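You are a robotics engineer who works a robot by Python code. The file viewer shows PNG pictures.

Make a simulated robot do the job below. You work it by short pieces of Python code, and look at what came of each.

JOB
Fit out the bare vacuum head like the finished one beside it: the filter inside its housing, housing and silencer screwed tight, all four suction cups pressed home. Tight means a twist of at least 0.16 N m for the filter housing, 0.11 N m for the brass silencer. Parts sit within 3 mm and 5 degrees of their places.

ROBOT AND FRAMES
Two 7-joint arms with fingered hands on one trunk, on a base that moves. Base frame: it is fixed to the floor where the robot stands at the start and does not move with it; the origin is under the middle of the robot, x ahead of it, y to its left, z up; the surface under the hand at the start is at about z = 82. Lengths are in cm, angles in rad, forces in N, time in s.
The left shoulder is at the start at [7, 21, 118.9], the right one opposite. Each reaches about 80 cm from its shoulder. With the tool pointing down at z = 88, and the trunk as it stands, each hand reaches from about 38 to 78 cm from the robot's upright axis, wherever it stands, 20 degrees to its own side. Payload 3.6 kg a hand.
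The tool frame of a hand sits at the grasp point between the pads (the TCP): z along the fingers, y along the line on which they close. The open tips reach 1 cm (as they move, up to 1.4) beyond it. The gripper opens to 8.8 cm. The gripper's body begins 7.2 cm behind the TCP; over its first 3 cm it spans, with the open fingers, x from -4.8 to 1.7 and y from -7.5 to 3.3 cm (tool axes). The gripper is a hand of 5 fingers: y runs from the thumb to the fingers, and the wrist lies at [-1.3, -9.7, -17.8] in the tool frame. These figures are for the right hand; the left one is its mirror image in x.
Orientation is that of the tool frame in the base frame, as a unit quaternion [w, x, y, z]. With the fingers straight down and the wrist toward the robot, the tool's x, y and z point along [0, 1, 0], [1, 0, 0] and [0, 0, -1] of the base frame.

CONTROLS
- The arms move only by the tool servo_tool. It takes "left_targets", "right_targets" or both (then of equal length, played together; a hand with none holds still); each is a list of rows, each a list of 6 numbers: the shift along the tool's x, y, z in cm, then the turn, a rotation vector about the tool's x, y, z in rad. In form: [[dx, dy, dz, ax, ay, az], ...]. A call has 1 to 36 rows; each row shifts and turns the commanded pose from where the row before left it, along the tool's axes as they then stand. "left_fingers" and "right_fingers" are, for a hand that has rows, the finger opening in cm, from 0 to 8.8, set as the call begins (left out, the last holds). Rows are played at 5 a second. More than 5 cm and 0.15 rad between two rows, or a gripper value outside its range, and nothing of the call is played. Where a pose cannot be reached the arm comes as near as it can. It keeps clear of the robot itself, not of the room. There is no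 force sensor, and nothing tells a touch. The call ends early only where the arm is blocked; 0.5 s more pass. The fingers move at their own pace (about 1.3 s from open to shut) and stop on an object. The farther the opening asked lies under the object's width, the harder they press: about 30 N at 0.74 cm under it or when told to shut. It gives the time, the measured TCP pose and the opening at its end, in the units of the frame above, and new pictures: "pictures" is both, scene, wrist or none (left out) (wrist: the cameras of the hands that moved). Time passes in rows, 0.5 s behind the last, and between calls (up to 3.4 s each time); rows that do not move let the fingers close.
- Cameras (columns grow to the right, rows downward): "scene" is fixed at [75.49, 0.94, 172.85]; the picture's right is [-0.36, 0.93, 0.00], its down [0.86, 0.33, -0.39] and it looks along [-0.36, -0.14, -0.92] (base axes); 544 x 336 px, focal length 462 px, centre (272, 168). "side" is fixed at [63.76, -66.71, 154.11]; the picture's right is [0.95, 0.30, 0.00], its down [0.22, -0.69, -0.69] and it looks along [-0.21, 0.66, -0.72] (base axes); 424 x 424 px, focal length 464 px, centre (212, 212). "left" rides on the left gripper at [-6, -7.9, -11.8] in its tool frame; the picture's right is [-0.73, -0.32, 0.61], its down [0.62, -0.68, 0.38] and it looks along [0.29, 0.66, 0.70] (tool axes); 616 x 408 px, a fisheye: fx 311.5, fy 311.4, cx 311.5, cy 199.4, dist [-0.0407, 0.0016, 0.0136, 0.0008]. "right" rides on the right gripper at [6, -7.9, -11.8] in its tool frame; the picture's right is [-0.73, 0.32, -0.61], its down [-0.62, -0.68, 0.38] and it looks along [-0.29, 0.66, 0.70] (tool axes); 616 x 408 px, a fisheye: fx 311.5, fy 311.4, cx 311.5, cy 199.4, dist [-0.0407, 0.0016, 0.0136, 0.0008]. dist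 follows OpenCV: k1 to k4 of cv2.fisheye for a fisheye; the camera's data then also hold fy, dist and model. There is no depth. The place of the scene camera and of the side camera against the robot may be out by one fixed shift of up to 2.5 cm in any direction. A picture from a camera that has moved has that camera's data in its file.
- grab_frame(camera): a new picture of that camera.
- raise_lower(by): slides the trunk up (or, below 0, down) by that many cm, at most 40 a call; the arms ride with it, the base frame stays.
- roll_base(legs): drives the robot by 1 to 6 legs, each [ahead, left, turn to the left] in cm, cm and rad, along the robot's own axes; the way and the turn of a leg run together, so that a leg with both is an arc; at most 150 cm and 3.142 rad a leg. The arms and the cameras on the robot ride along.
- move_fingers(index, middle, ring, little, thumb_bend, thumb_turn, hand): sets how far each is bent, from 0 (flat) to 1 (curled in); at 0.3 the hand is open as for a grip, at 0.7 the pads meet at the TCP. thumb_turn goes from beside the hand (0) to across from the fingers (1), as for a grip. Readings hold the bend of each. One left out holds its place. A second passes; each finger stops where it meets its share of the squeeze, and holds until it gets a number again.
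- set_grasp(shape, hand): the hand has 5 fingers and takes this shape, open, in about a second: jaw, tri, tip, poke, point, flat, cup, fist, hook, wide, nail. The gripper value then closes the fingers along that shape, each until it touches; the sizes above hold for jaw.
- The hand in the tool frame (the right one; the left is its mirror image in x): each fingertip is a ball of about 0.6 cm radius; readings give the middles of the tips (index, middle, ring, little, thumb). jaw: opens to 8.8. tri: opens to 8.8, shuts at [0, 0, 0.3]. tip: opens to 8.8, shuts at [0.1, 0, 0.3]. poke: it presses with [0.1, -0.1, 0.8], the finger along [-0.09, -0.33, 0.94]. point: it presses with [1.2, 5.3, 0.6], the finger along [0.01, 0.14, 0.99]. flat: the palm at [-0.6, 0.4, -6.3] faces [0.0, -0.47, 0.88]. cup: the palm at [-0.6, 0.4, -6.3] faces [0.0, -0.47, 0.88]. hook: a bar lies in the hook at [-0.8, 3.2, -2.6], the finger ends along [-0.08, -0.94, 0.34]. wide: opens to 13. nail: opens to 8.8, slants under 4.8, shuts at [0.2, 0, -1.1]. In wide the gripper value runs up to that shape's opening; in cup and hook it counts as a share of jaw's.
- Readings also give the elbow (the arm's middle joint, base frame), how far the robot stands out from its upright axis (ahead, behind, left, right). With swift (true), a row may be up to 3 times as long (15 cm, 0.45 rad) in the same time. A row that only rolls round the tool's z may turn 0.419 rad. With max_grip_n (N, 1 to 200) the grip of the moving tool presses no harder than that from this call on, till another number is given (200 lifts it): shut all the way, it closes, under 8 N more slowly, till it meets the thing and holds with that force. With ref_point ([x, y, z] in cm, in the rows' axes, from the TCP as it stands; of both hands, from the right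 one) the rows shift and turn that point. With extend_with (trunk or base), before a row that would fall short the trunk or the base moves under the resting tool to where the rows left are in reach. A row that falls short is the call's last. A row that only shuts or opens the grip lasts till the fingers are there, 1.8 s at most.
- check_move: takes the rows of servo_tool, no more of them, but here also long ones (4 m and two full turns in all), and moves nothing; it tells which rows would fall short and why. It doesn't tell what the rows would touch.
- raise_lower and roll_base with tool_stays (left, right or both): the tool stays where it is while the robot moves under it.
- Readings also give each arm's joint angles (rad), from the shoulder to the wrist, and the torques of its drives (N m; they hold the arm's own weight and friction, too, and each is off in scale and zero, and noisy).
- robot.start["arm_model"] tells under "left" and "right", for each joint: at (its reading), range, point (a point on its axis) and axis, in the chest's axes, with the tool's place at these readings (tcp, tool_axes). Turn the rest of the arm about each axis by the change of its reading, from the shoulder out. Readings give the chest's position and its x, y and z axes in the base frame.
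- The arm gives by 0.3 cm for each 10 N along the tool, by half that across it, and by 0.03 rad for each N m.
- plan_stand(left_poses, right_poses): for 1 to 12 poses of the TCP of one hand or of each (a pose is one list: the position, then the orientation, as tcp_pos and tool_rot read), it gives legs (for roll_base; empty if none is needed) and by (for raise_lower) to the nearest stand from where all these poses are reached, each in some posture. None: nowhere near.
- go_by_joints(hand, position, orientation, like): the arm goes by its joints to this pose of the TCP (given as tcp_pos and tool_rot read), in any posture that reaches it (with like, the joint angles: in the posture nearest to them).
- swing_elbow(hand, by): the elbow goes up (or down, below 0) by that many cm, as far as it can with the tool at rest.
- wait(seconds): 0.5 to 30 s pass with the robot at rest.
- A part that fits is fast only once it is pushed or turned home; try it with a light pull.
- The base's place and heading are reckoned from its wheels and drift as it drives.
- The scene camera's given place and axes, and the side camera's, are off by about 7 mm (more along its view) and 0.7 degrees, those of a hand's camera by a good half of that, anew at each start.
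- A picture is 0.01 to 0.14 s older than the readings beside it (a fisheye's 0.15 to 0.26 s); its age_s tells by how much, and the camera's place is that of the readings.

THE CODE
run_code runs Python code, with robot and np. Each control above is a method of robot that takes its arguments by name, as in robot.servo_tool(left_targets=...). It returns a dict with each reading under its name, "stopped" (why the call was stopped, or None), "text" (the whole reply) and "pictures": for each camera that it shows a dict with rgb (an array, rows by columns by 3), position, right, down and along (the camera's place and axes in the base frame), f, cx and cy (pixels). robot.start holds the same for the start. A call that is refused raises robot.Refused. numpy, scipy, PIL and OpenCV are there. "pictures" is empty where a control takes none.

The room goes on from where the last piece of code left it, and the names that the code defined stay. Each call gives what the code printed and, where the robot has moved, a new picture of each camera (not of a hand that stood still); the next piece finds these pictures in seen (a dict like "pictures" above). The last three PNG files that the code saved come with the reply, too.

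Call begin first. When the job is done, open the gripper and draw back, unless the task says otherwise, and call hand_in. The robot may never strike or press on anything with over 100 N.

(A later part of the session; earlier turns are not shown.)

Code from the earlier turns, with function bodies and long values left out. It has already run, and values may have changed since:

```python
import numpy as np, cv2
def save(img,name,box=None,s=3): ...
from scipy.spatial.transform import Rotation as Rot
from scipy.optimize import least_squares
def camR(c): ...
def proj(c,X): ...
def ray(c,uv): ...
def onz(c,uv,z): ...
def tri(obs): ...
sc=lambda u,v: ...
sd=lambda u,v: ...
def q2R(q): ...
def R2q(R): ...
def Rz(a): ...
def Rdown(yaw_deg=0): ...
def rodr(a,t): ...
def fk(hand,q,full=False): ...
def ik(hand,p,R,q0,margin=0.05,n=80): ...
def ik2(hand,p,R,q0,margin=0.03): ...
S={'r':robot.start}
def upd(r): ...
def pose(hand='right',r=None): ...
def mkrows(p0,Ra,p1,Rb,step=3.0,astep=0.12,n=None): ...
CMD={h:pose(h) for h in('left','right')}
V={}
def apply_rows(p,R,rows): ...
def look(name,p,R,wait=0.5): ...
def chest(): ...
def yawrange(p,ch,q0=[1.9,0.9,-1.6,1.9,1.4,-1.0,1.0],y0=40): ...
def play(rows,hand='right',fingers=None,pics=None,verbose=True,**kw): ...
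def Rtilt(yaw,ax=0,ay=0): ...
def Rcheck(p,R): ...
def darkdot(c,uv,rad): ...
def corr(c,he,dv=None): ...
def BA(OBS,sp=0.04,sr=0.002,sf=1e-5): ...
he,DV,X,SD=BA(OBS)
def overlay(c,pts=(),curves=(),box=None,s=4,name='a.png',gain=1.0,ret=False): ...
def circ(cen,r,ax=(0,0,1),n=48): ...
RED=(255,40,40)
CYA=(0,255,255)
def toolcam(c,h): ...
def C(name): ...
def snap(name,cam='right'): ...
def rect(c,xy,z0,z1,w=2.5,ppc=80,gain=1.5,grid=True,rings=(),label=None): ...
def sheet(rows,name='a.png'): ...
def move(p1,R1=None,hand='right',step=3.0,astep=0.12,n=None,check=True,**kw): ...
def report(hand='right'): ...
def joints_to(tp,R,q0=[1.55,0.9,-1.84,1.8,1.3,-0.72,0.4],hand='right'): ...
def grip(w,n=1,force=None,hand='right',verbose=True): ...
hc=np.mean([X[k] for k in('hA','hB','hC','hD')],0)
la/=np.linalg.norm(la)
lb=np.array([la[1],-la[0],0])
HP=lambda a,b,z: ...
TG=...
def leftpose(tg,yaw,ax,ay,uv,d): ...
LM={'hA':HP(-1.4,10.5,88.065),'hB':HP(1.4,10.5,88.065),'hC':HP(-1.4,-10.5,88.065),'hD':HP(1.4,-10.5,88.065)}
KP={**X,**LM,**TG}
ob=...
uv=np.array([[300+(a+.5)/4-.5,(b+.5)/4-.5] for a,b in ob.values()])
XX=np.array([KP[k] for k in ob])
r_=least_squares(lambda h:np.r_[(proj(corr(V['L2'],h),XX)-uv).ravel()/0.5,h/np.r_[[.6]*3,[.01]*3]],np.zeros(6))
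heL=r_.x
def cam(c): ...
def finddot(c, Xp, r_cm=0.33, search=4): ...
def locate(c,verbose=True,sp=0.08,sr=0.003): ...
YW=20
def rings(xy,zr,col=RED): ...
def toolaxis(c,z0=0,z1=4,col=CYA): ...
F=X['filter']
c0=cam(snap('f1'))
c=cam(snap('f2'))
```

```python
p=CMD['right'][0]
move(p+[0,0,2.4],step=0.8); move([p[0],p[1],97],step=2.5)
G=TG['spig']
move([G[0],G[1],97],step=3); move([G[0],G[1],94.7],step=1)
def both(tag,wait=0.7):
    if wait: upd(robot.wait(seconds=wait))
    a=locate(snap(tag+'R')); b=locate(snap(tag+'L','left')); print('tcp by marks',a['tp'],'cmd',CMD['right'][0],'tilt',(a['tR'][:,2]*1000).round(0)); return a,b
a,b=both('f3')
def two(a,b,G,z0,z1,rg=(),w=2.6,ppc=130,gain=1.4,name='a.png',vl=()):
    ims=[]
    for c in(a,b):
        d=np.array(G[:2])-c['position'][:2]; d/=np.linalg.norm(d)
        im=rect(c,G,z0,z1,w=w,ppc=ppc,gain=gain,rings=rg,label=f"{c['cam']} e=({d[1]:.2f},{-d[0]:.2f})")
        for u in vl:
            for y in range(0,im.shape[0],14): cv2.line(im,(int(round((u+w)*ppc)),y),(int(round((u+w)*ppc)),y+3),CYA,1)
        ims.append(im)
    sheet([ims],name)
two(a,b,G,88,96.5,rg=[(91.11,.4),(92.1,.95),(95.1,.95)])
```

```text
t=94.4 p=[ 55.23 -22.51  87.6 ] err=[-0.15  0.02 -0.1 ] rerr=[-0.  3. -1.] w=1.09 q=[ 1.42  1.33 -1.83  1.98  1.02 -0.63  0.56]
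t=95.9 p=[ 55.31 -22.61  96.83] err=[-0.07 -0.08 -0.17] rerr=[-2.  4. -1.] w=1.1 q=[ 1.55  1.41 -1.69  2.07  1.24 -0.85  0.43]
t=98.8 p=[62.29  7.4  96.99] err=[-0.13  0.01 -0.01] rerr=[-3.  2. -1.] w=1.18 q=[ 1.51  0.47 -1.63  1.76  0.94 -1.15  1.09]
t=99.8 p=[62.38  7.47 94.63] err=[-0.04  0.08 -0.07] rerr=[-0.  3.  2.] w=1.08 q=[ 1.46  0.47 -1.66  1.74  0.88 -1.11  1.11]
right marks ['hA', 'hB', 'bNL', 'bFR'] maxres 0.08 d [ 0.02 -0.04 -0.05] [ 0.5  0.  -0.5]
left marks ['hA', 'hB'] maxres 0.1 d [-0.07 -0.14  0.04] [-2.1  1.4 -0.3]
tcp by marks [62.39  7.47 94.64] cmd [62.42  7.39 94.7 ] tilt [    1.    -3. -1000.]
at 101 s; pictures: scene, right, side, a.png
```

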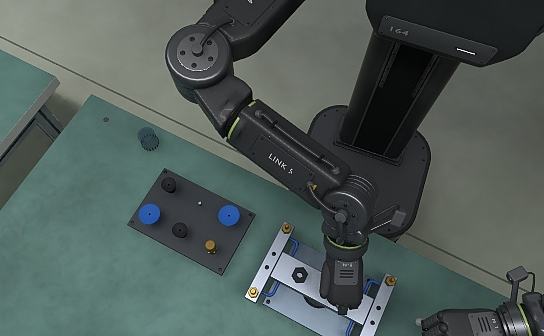

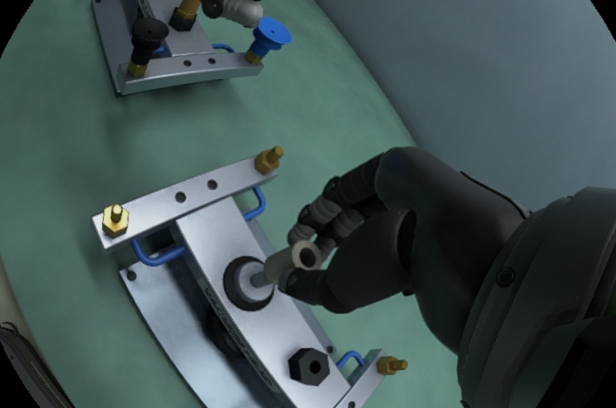

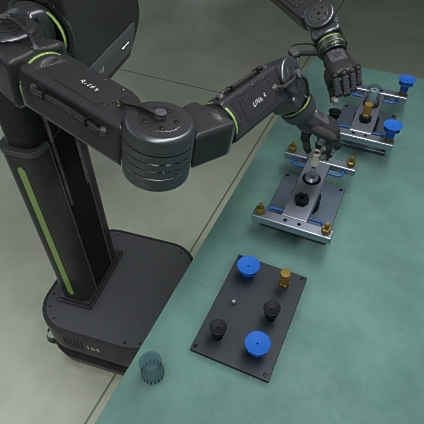

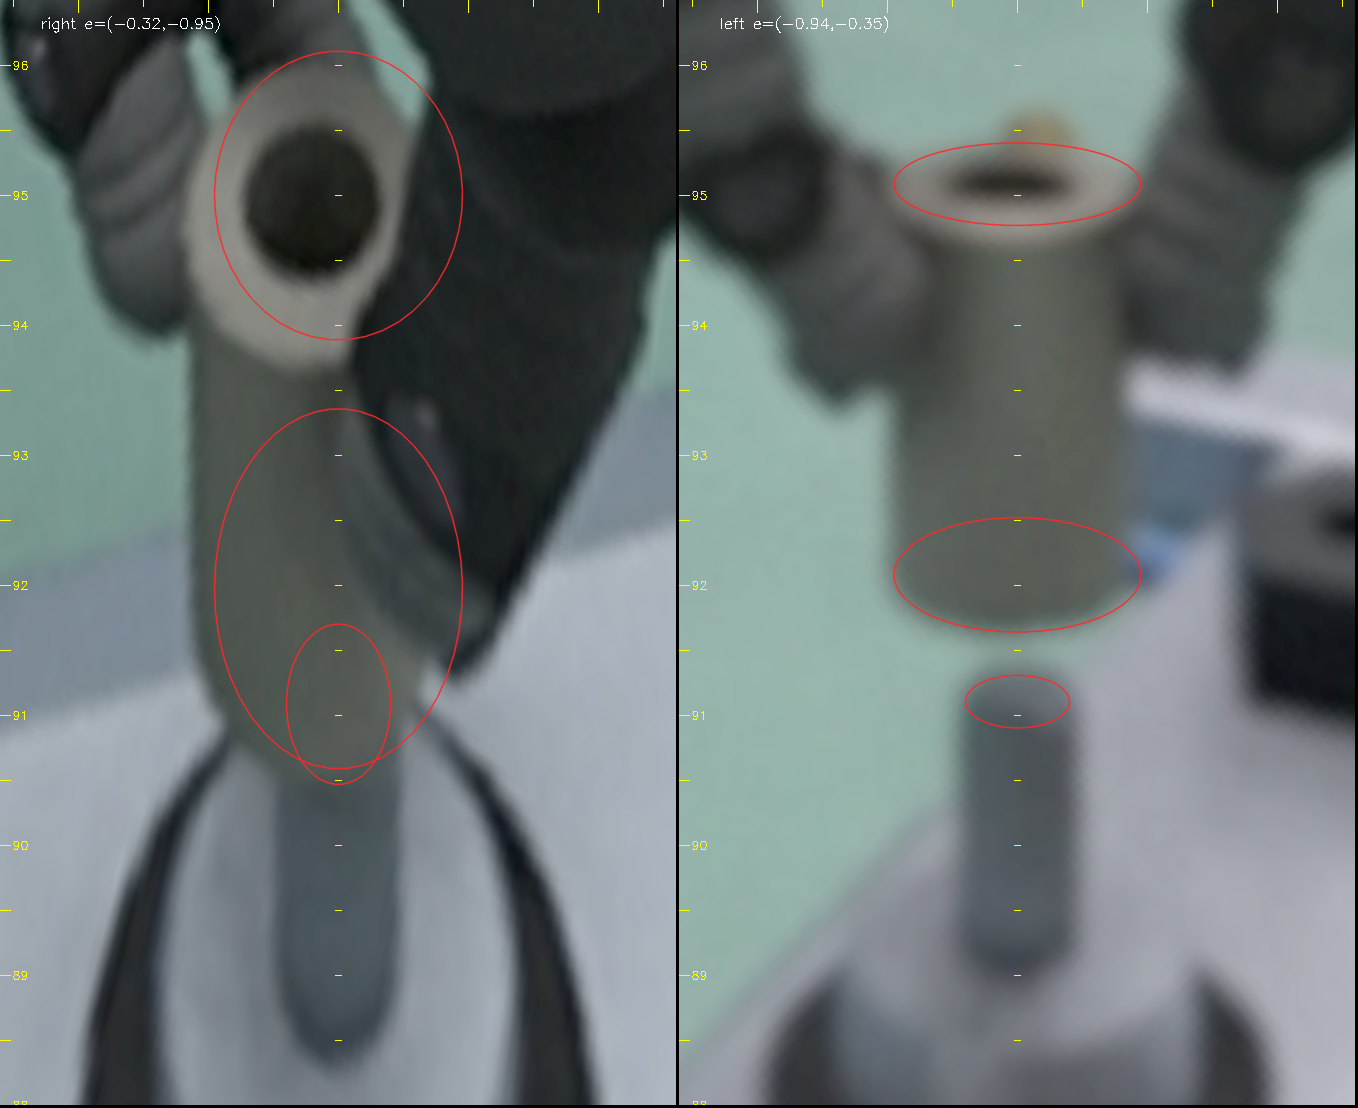

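```python
def off(a,b,G,ua,ub):
    E=[]
    for c in(a,b):
        d=np.array(G[:2])-c['position'][:2]; d/=np.linalg.norm(d); E.append([d[1],-d[0]])
    return np.linalg.solve(np.array(E),[ua,ub])
def nudge(dx=0,dy=0,dz=0,n=None,step=0.5,**kw): return move(CMD['right'][0]+[dx,dy,dz],n=n,step=step,**kw)
o=off(a,b,G,-0.18,-0.055); print(o)
nudge(-o[0],-o[1],-0.65)
a,b=both('f4')
two(a,b,G,88,96,rg=[(91.11,.4),(91.45,.95),(94.45,.95),(94.45,.5)])
```

```text
[-0.01  0.19]
t=101.4 p=[62.38  7.25 93.91] err=[-0.06  0.06 -0.14] rerr=[-0.  3.  2.] w=1.08 q=[ 1.45  0.47 -1.66  1.74  0.86 -1.1   1.11]
right marks ['hA', 'hB', 'bNL', 'bFR'] maxres 0.14 d [-0.05  0.06 -0.08] [1.4 0.8 0.7]
left marks ['hA', 'hB'] maxres 0.1 d [-0.07 -0.14  0.04] [-2.1  1.4 -0.3]
tcp by marks [62.41  7.35 93.94] cmd [62.44  7.19 94.05] tilt [   -1.    -4. -1000.]
at 102 s; pictures: scene, right, side, a.png
```

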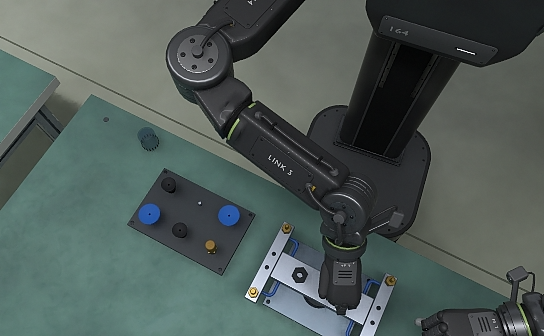

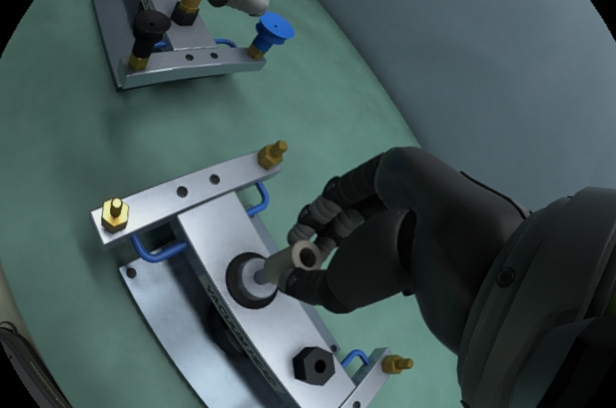

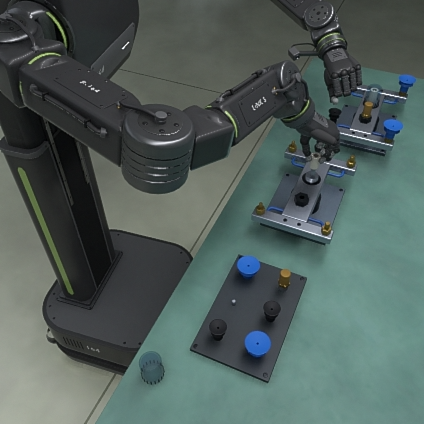

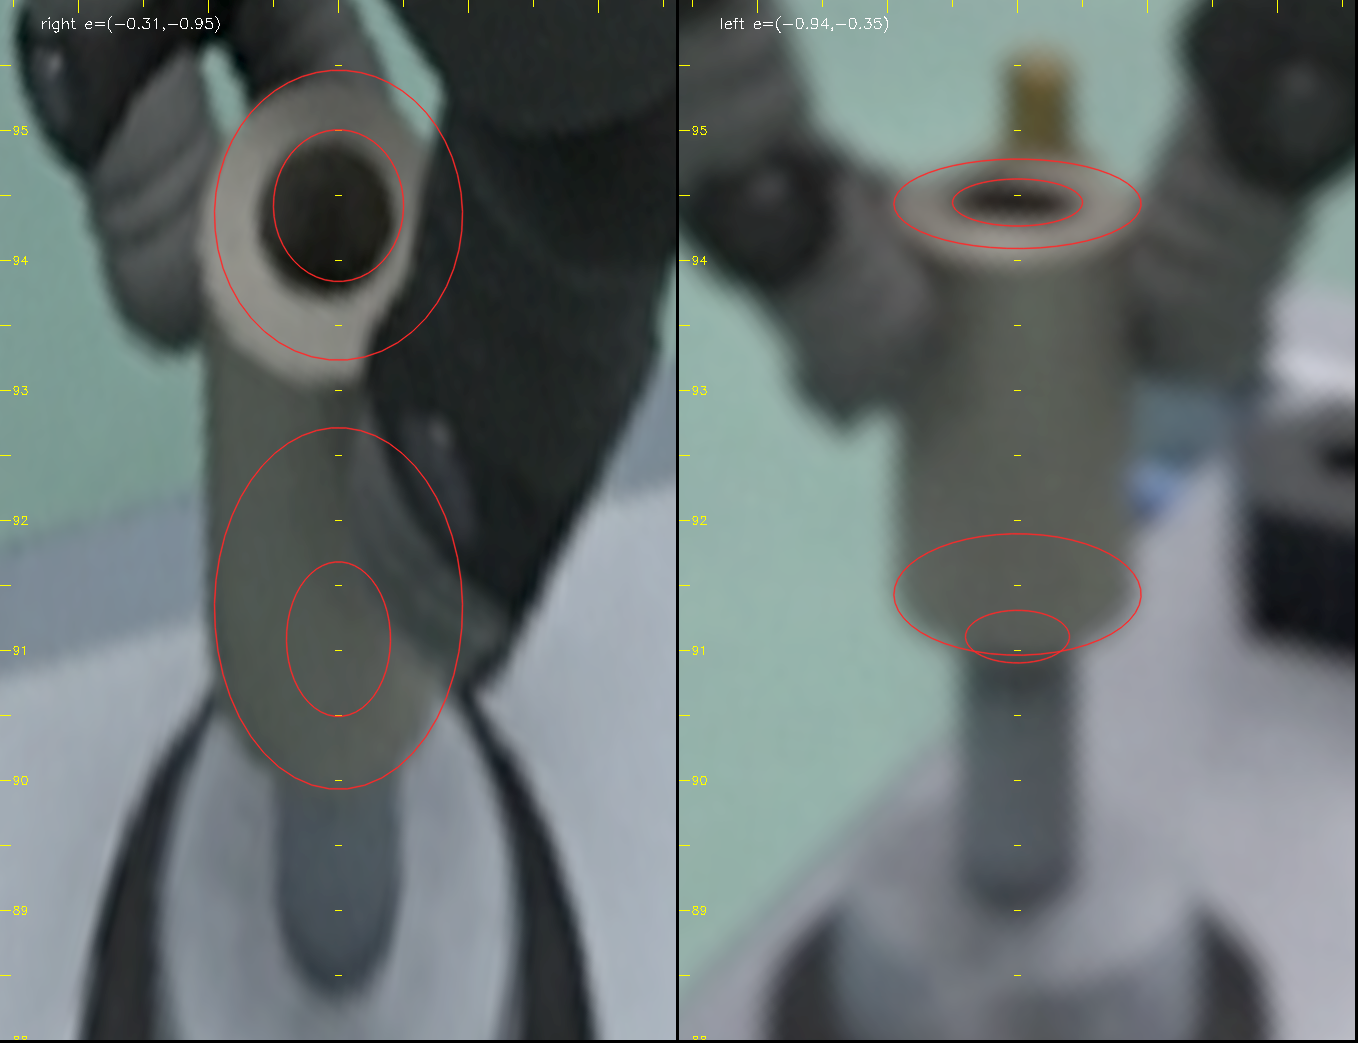

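```python
o=off(a,b,G,-0.08,0.0); print(o)
nudge(-o[0],-o[1],0)
nudge(0,0,-0.9,step=0.15)
a,b=both('f5')
two(a,b,G,88,95.5,rg=[(90.55,.95),(93.55,.95),(93.55,.5)])
```

```text
[-0.04  0.1 ]
t=102.9 p=[62.54  7.14 93.99] err=[ 0.07  0.04 -0.06] rerr=[-0.  3.  2.] w=1.09 q=[ 1.45  0.47 -1.66  1.74  0.86 -1.1   1.11]
t=104.6 p=[62.35  7.14 93.09] err=[-0.12  0.04 -0.06] rerr=[-0.  3.  2.] w=1.0 q=[ 1.44  0.47 -1.67  1.74  0.84 -1.09  1.11]
right marks ['hA', 'hB', 'bNL', 'bFR'] maxres 0.39 d [-0.06 -0.05 -0.07] [ 0.7  1.8 -5.2]
left marks ['hA', 'hB'] maxres 0.09 d [-0.07 -0.14  0.04] [-2.1  1.3 -0.4]
tcp by marks [62.33  7.22 93.09] cmd [62.47  7.1  93.15] tilt [   -1.    -2. -1000.]
at 105 s; pictures: scene, right, side, a.png
```

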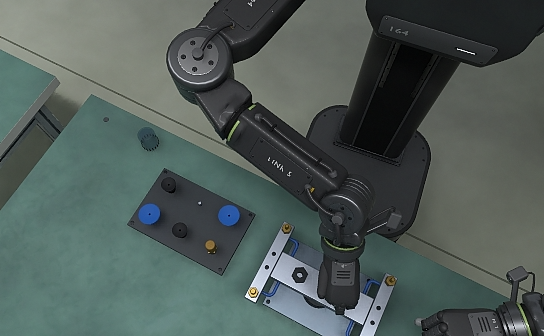

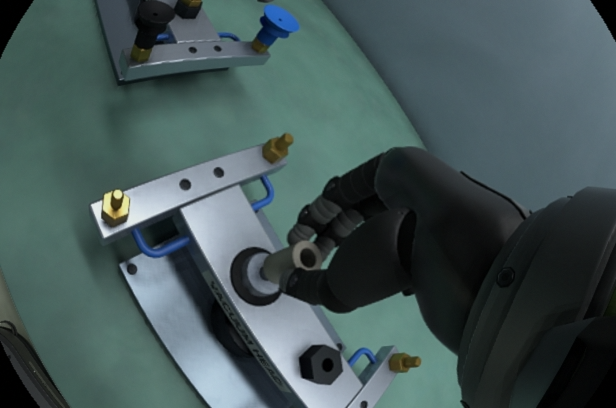

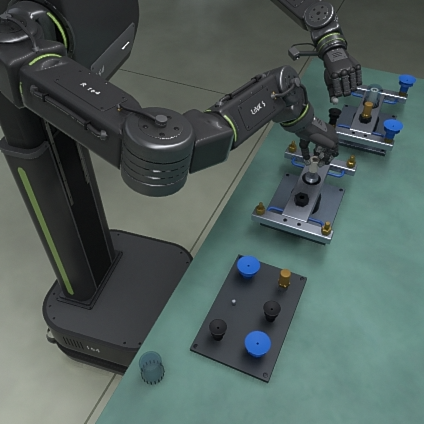

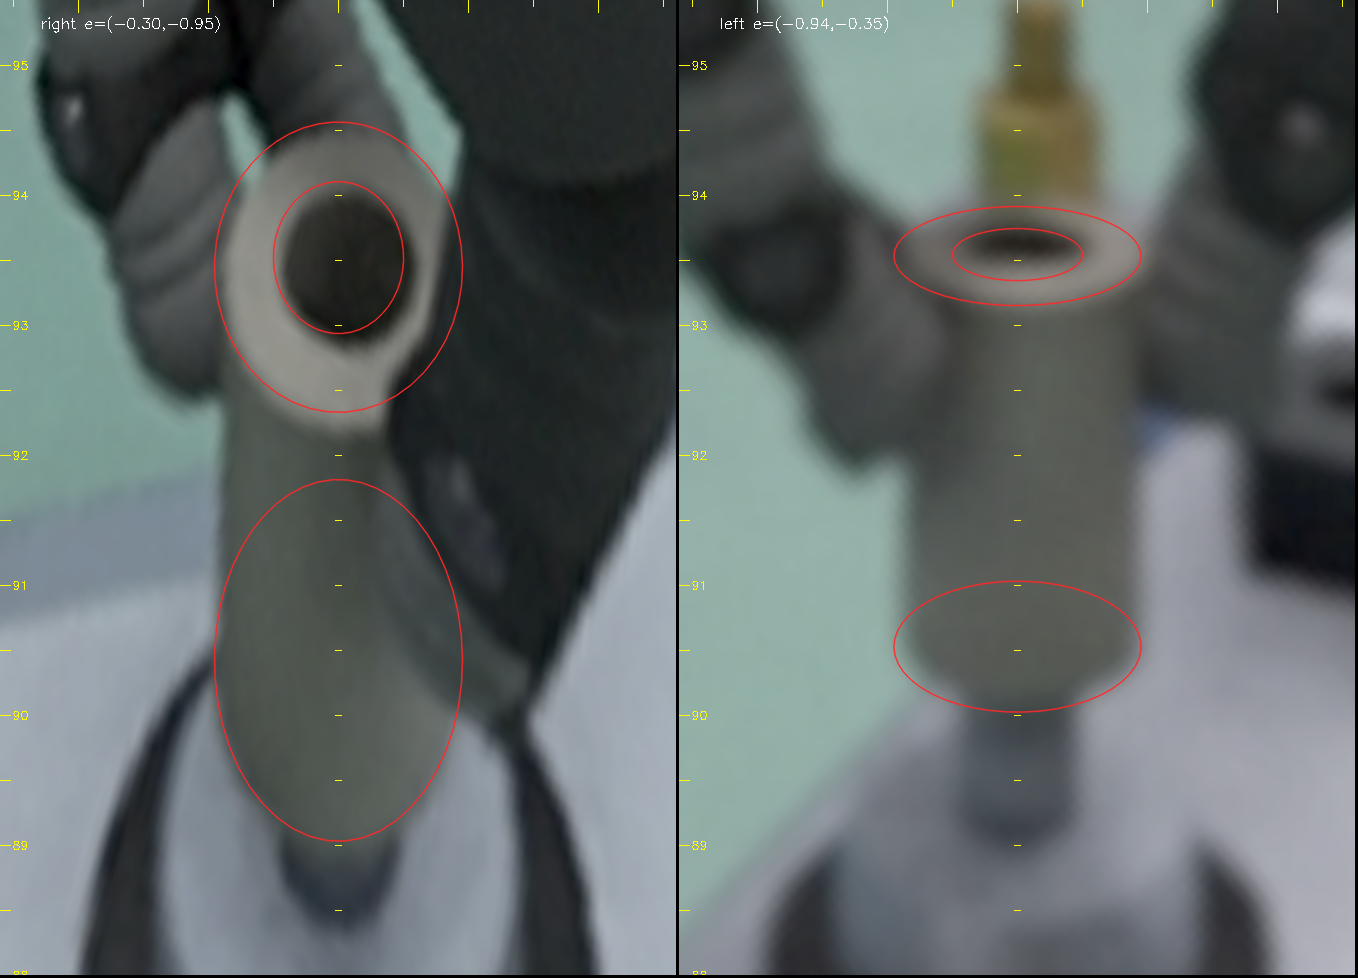

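```python
nudge(0.04,0.04,-1.45,step=0.15)
a,b=both('f6')
two(a,b,G,87,94.5,rg=[(89.2,.95),(92.2,.95),(92.2,.5)])
print(S['r']['right_joint torques'],S['r']['right_fingertips'])
```

```text
t=107.8 p=[62.43  7.33 91.78] err=[-0.08  0.19  0.08] rerr=[0. 0. 2.] w=1.0 q=[ 1.41  0.46 -1.67  1.72  0.81 -1.07  1.12]
right marks ['hA', 'hB', 'bNL'] maxres 0.09 d [-0.02 -0.04 -0.09] [-1.2 -0.5  0.6]
left marks ['hA', 'hB'] maxres 0.06 d [-0.08 -0.14  0.05] [-2.1  1.5 -0.2]
tcp by marks [62.43  7.26 91.73] cmd [62.51  7.14 91.7 ] tilt [    1.    -4. -1000.]
[8.48, -0.22, 4.97, 1.02, -0.21, 0.13, 0.08] [[0.7, 1.13, 0.26], [-0.8, 0.98, 0.34], [-2.08, -0.39, -5.51], [-3.08, -0.48, -5.96], [0.03, -1.23, 0.26]]
at 109 s; pictures: scene, right, side, a.png
```

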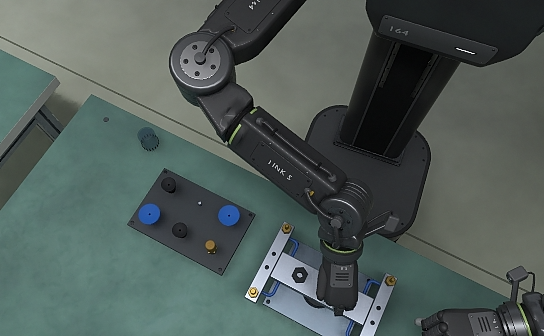

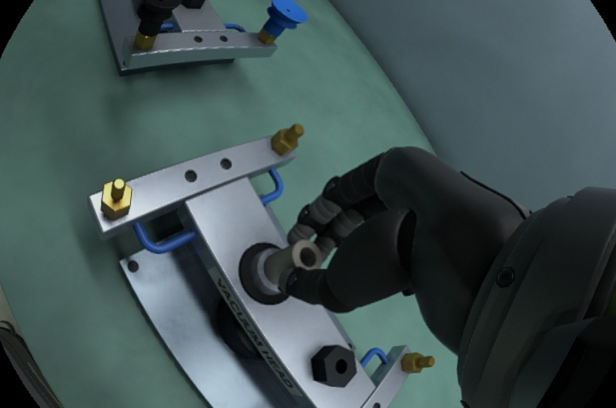

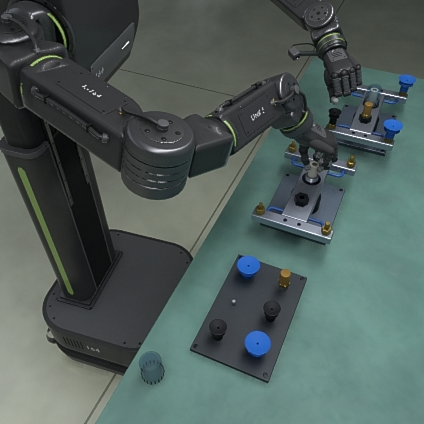

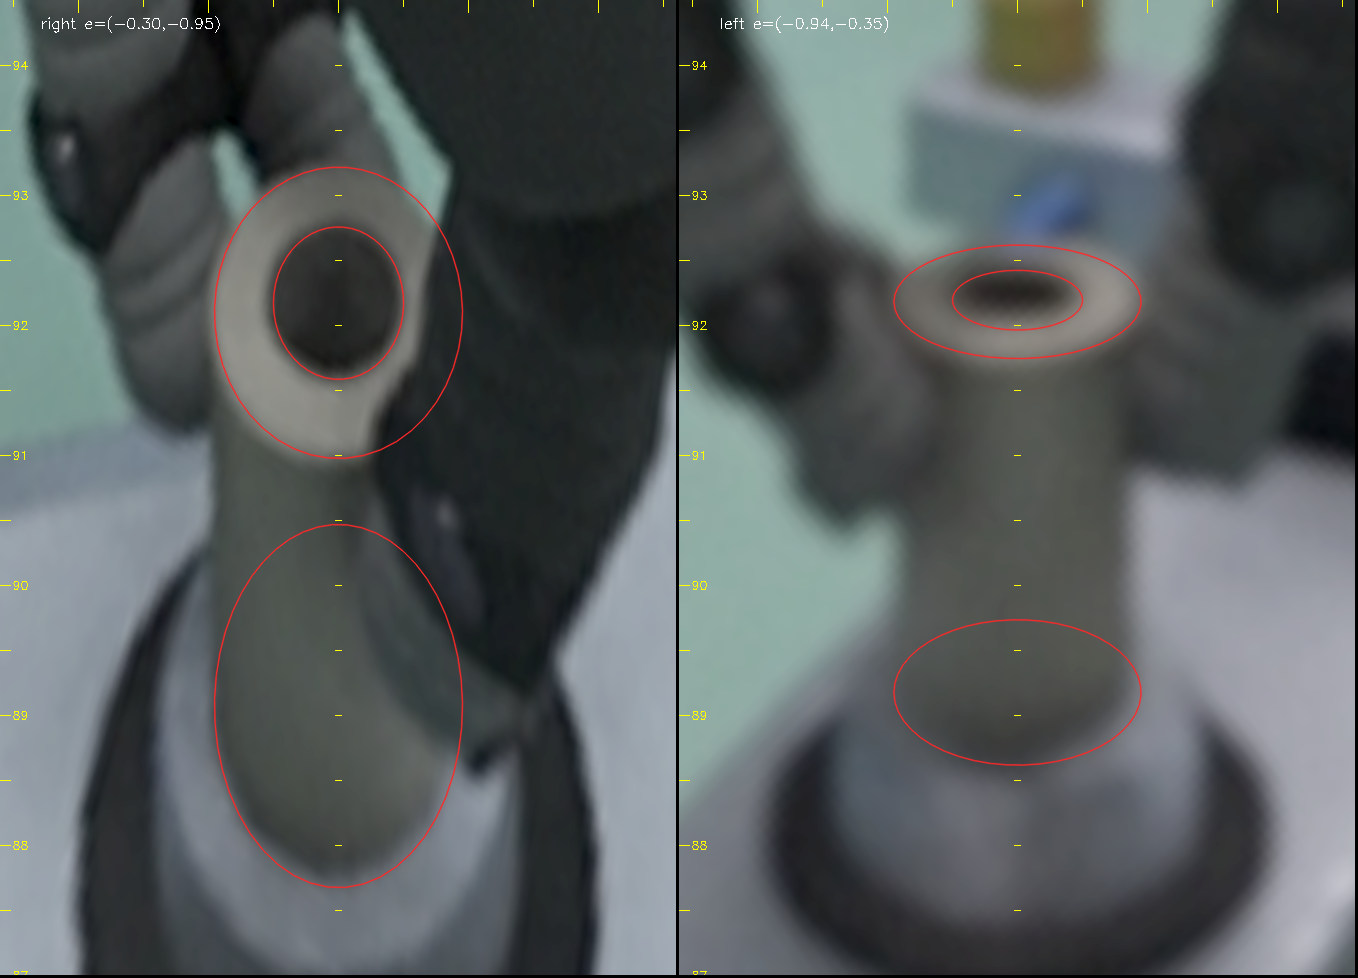

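```python
nudge(0,0,-0.25,step=0.1); print(S['r']['right_joint torques'],S['r']['right_fingertips'])
nudge(0,0,0.2,step=0.1)
grip(4.5)
nudge(0,0,4.5,step=1.0)
a,b=both('f7')
two(a,b,G,87,94.5,rg=[(89.2,.95),(92.2,.95),(92.2,.5)])
```

```text
t=109.3 p=[62.44  7.32 91.73] err=[-0.07  0.18  0.28] rerr=[0. 0. 2.] w=1.0 q=[ 1.41  0.46 -1.67  1.72  0.81 -1.07  1.12]
[7.6, -0.79, 4.25, 0.85, -0.09, 0.05, 0.11] [[0.7, 1.13, 0.26], [-0.8, 0.98, 0.34], [-2.08, -0.39, -5.51], [-3.08, -0.48, -5.96], [0.02, -1.15, 0.29]]
t=109.9 p=[62.44  7.31 91.73] err=[-0.07  0.17  0.08] rerr=[0. 0. 2.] w=1.0 q=[ 1.41  0.46 -1.67  1.71  0.81 -1.07  1.11]
w 4.5 -> 4.5 bend [0.5, 0.5, 0.95, 0.96, 0.5, 1.0] tips [[0.78, 2.83, 0.34], [-0.75, 2.87, 0.32], [-2.09, -0.62, -4.67], [-3.03, -0.67, -5.25], [0.01, -2.99, 0.25]]
t=113.4 p=[62.36  7.13 96.18] err=[-0.15 -0.01  0.03] rerr=[-0.  3.  2.] w=4.5 q=[ 1.47  0.48 -1.62  1.76  0.9  -1.14  1.08]
right marks ['hA', 'hB', 'bNL', 'bFR'] maxres 0.07 d [ 0.06 -0.05  0.03] [-1.4 -1.   0.4]
left marks ['hA', 'hB'] maxres 0.09 d [-0.07 -0.14  0.05] [-2.1  1.5 -0.2]
tcp by marks [62.46  7.22 96.07] cmd [62.51  7.14 96.15] tilt [   -1.    -4. -1000.]
at 114 s; pictures: scene, right, side, a.png
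```

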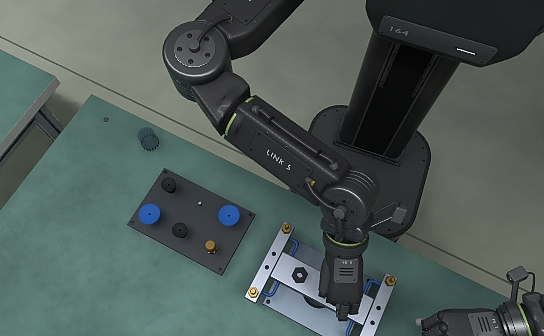

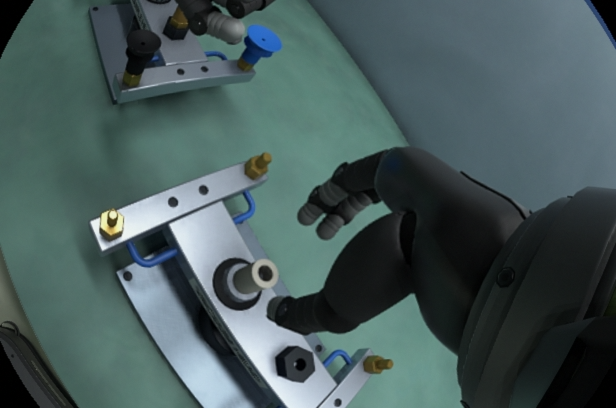

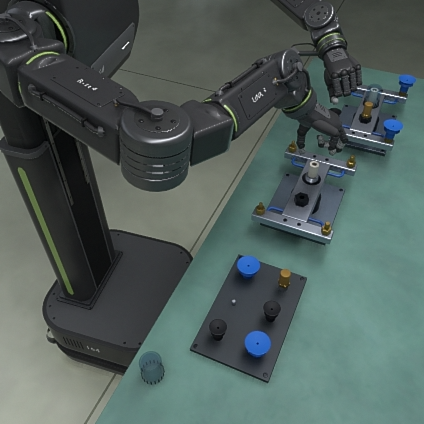

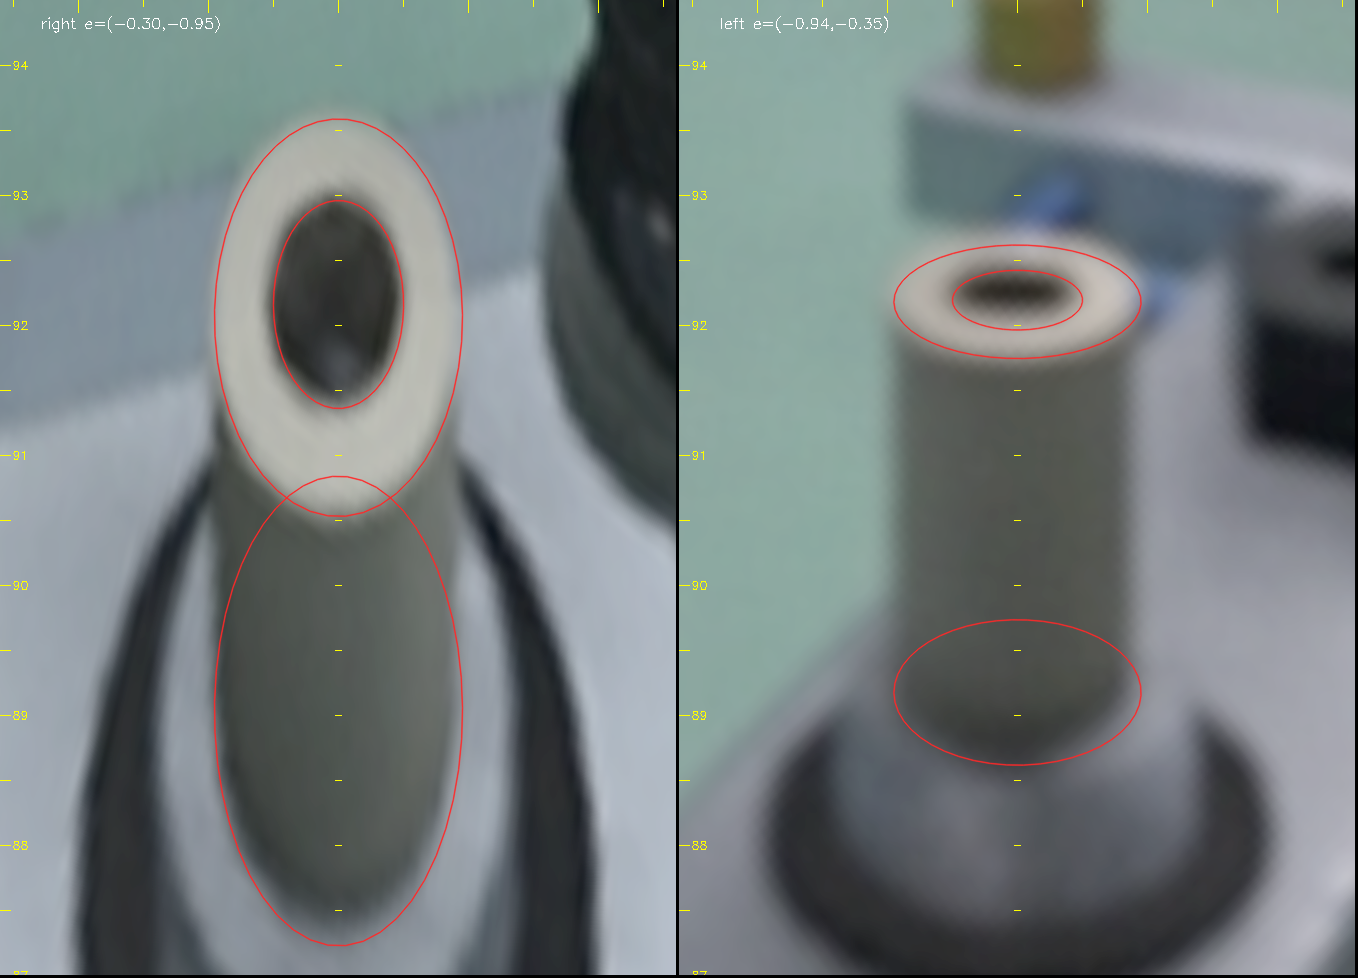

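```python
H=X['htop']
nudge(0,0,3,step=1.5)
move([56,-20,99],Rdown(10),fingers=6.0)
move([H[0],H[1],94],Rdown(0))
move([H[0],H[1],88.5],step=1.5)
upd(robot.wait(seconds=0.7))
c=cam(snap('h0')); print(c['tp'])
ims=[]
for cc in(c,C('G1'),C('T3')):
    u=proj(cc,H-[0,0,2]); ims.append(overlay(cc,curves=rings(H,[(86.59,1.8),(82.2,1.85)]),box=(u[0]-55,u[1]-50,u[0]+55,u[1]+50),s=4,gain=1.2,ret=True))
sheet([ims])
```

```text
t=115.0 p=[62.53  7.2  99.13] err=[ 0.02  0.06 -0.02] rerr=[0. 0. 2.] w=4.5 q=[ 1.51  0.48 -1.58  1.77  0.96 -1.18  1.06]
t=117.9 p=[ 56.01 -19.87  98.63] err=[ 0.01  0.13 -0.37] rerr=[-0.  3. -0.] w=5.86 q=[ 1.42  1.33 -1.51  2.13  1.06 -1.02  0.77]
t=120.7 p=[ 44.99 -39.94  93.84] err=[-0.08  0.01 -0.16] rerr=[ 4. -4.  3.] w=5.86 q=[ 1.3   1.9  -1.61  2.05  1.34 -0.63  0.27]
t=122.1 p=[ 44.98 -40.    88.37] err=[-0.09 -0.05 -0.13] rerr=[ 4. -4.  0.] w=5.86 q=[ 1.24  1.82 -1.74  1.99  1.19 -0.46  0.38]
[ 45.03 -39.84  88.45]
at 123 s; pictures: scene, right, side, a.png
```

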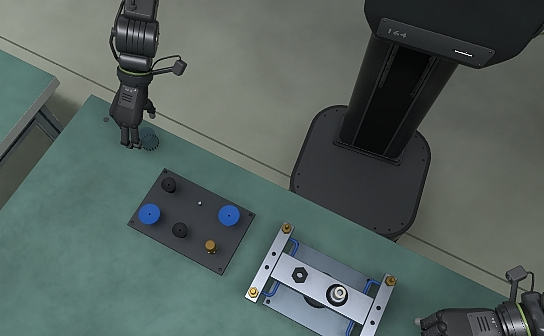

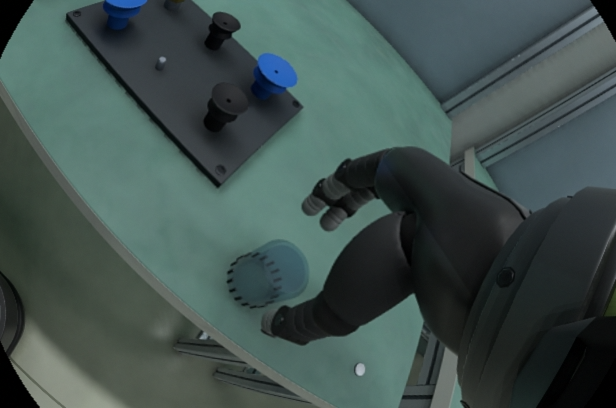

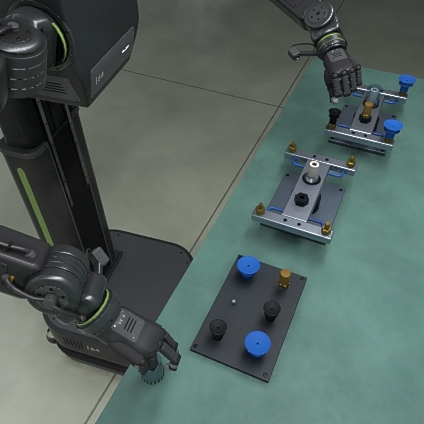

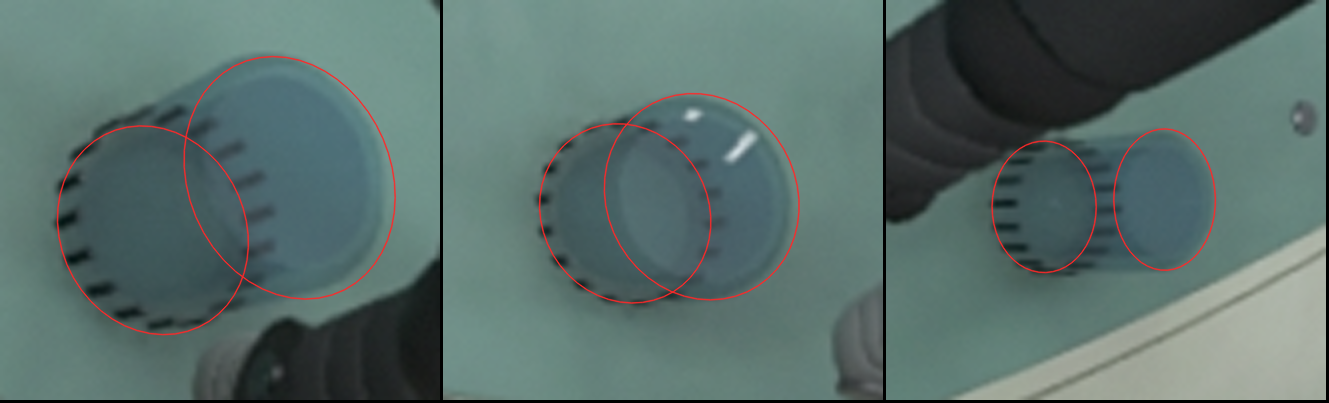

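```python
move([H[0]+0.12,H[1]+0.03,85.55],step=0.8)
grip(4.3); grip(0,force=12); upd(robot.wait(seconds=0.6)); report()
c0=cam(snap('h1')); print(c0['tp'])
nudge(0,0,3,step=0.8); upd(robot.wait(seconds=0.6)); print(S['r']['right_fingertips'])
c1=cam(snap('h2'))
def trings(c,zr,xy=(0,0),col=RED): return [(circ(c['tp']+c['tR']@[xy[0],xy[1],z],r,c['tR'][:,2]),col) for z,r in zr]
sheet([[overlay(cc,curves=trings(cc,[(-1.1,1.8),(3.3,1.85)]),box=(220,190,370,330),s=5,gain=1.2,ret=True) for cc in(c0,c1)]])
```

```text
t=124.0 p=[ 45.16 -39.85  85.33] err=[-0.03  0.07 -0.22] rerr=[ 6. -3.  3.] w=5.86 q=[ 1.22  1.77 -1.8   1.94  1.07 -0.39  0.49]
w 4.3 -> 4.25 bend [0.51, 0.5, 0.95, 0.96, 0.51, 1.0] tips [[0.75, 2.69, 0.29], [-0.83, 2.8, 0.34], [-2.09, -0.62, -4.67], [-3.04, -0.63, -5.24], [0.07, -2.85, 0.2]]
w 0 -> 2.91 bend [0.57, 0.56, 0.97, 0.98, 0.57, 1.0] tips [[0.68, 2.08, 0.29], [-0.76, 2.15, 0.32], [-2.13, -0.62, -4.9], [-3.02, -0.58, -5.38], [-0.01, -2.17, 0.32]]
t=127.2 p=[ 45.16 -39.85  85.34] err=[-0.03  0.07 -0.21] rerr=[ 4. -4.  3.] w=2.94 q=[ 1.22  1.77 -1.8   1.94  1.07 -0.39  0.49]
[ 45.04 -39.81  85.25]
t=128.6 p=[ 45.09 -39.84  88.35] err=[-0.1   0.08 -0.2 ] rerr=[ 4. -4.  3.] w=2.94 q=[ 1.22  1.82 -1.71  1.99  1.18 -0.47  0.39]
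[[0.77, 1.91, 0.31], [-0.73, 2.11, 0.28], [-2.15, -0.38, -5.45], [-3.11, -0.36, -5.93], [0.07, -2.15, 0.22]]
at 129 s; pictures: scene, right, side, a.png
```

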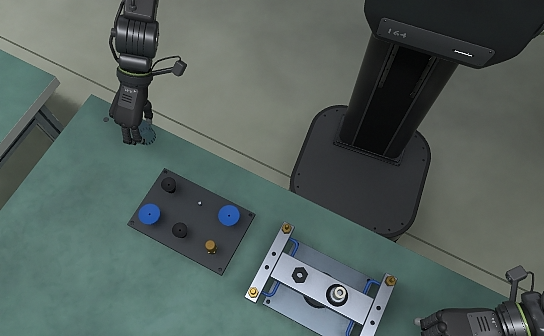

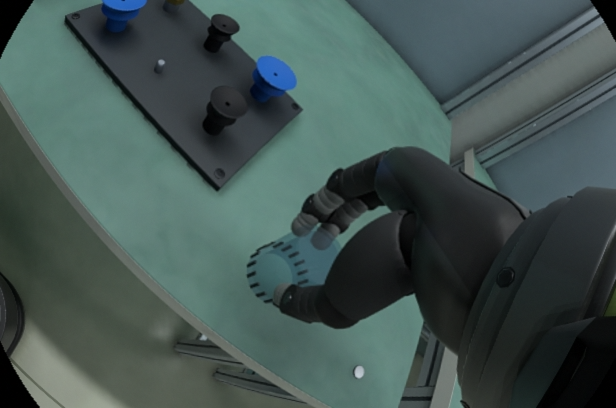

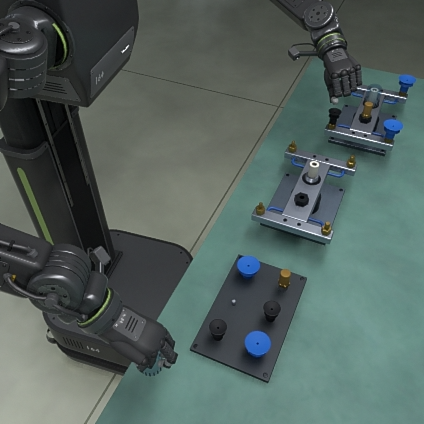

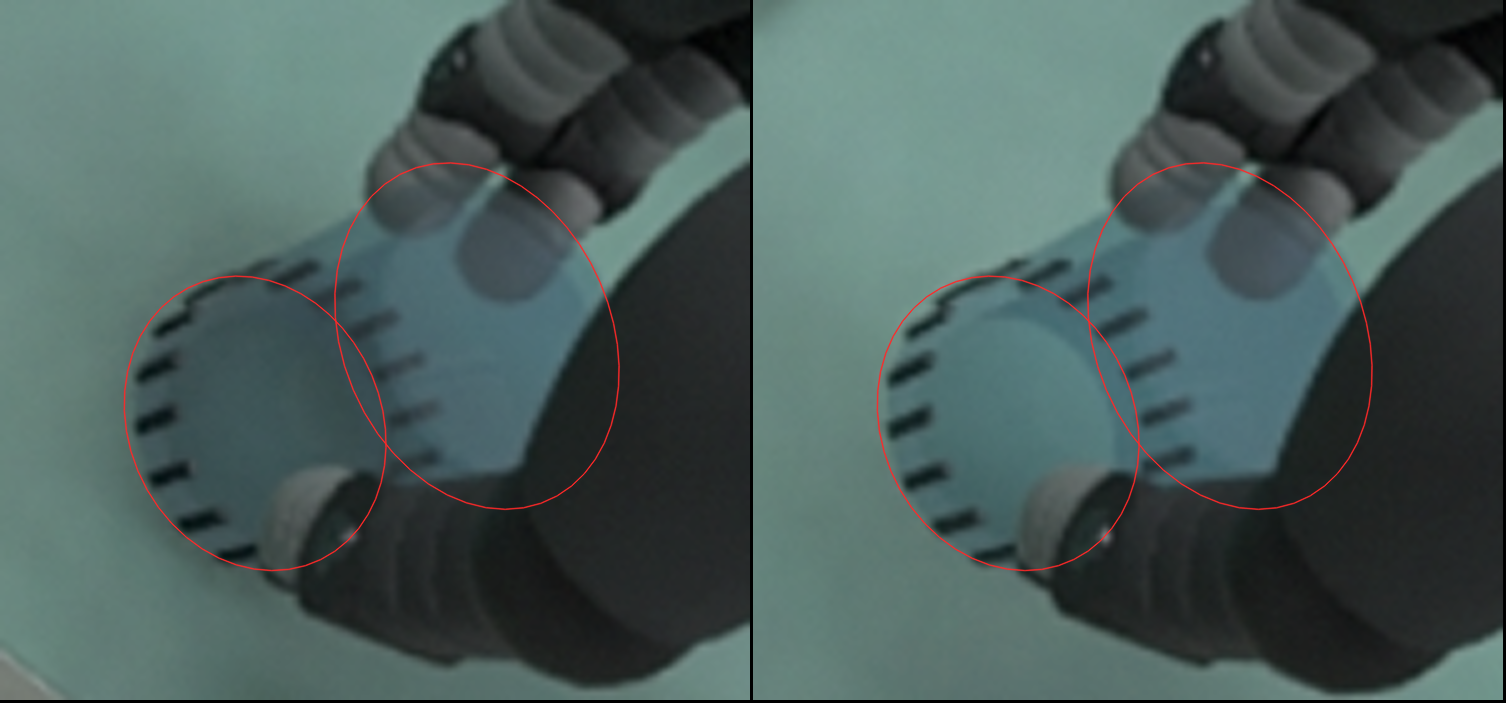

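```python
nudge(0,0,10,step=2.5)
move([56,-20,100],Rdown(20))
G=TG['spig']
move([G[0],G[1],100],Rdown(70))
move([G[0],G[1]-0.1,96.2],step=1.0)
a,b=both('h3')
two(a,b,G,87,98.5,w=3.2,ppc=100,rg=[(92.2,.95),(93.1,1.85),(97.5,1.8)])
```

```text
t=130.7 p=[ 45.06 -39.7   98.48] err=[-0.13  0.22 -0.07] rerr=[ 4. -4.  3.] w=2.93 q=[ 1.34  1.93 -1.49  2.08  1.44 -0.77  0.22]
t=133.0 p=[ 55.95 -20.04  99.79] err=[-0.05 -0.04 -0.21] rerr=[ 3.  0. -1.] w=2.92 q=[ 1.41  1.35 -1.43  2.1   1.25 -0.98  0.48]
t=136.3 p=[62.44  7.34 99.83] err=[ 0.02 -0.05 -0.17] rerr=[ 2. -2. -1.] w=2.92 q=[ 1.45  0.51 -1.42  1.54  1.6  -1.02 -0.24]
t=137.6 p=[62.4   7.23 96.  ] err=[-0.02 -0.06 -0.2 ] rerr=[ 2. -0. -3.] w=2.91 q=[ 1.38  0.51 -1.44  1.53  1.56 -0.97 -0.27]
right marks ['hA', 'hB', 'bNL', 'bNR', 'bFL'] maxres 0.19 d [ 0.06  0.06 -0.07] [0.3 0.1 1.9]
left marks ['hA', 'hB'] maxres 0.12 d [-0.04 -0.09  0.07] [-1.7  1.   0.3]
tcp by marks [62.46  7.33 95.97] cmd [62.42  7.29 96.2 ] tilt [    2.     2. -1000.]
at 138 s; pictures: scene, right, side, a.png
```

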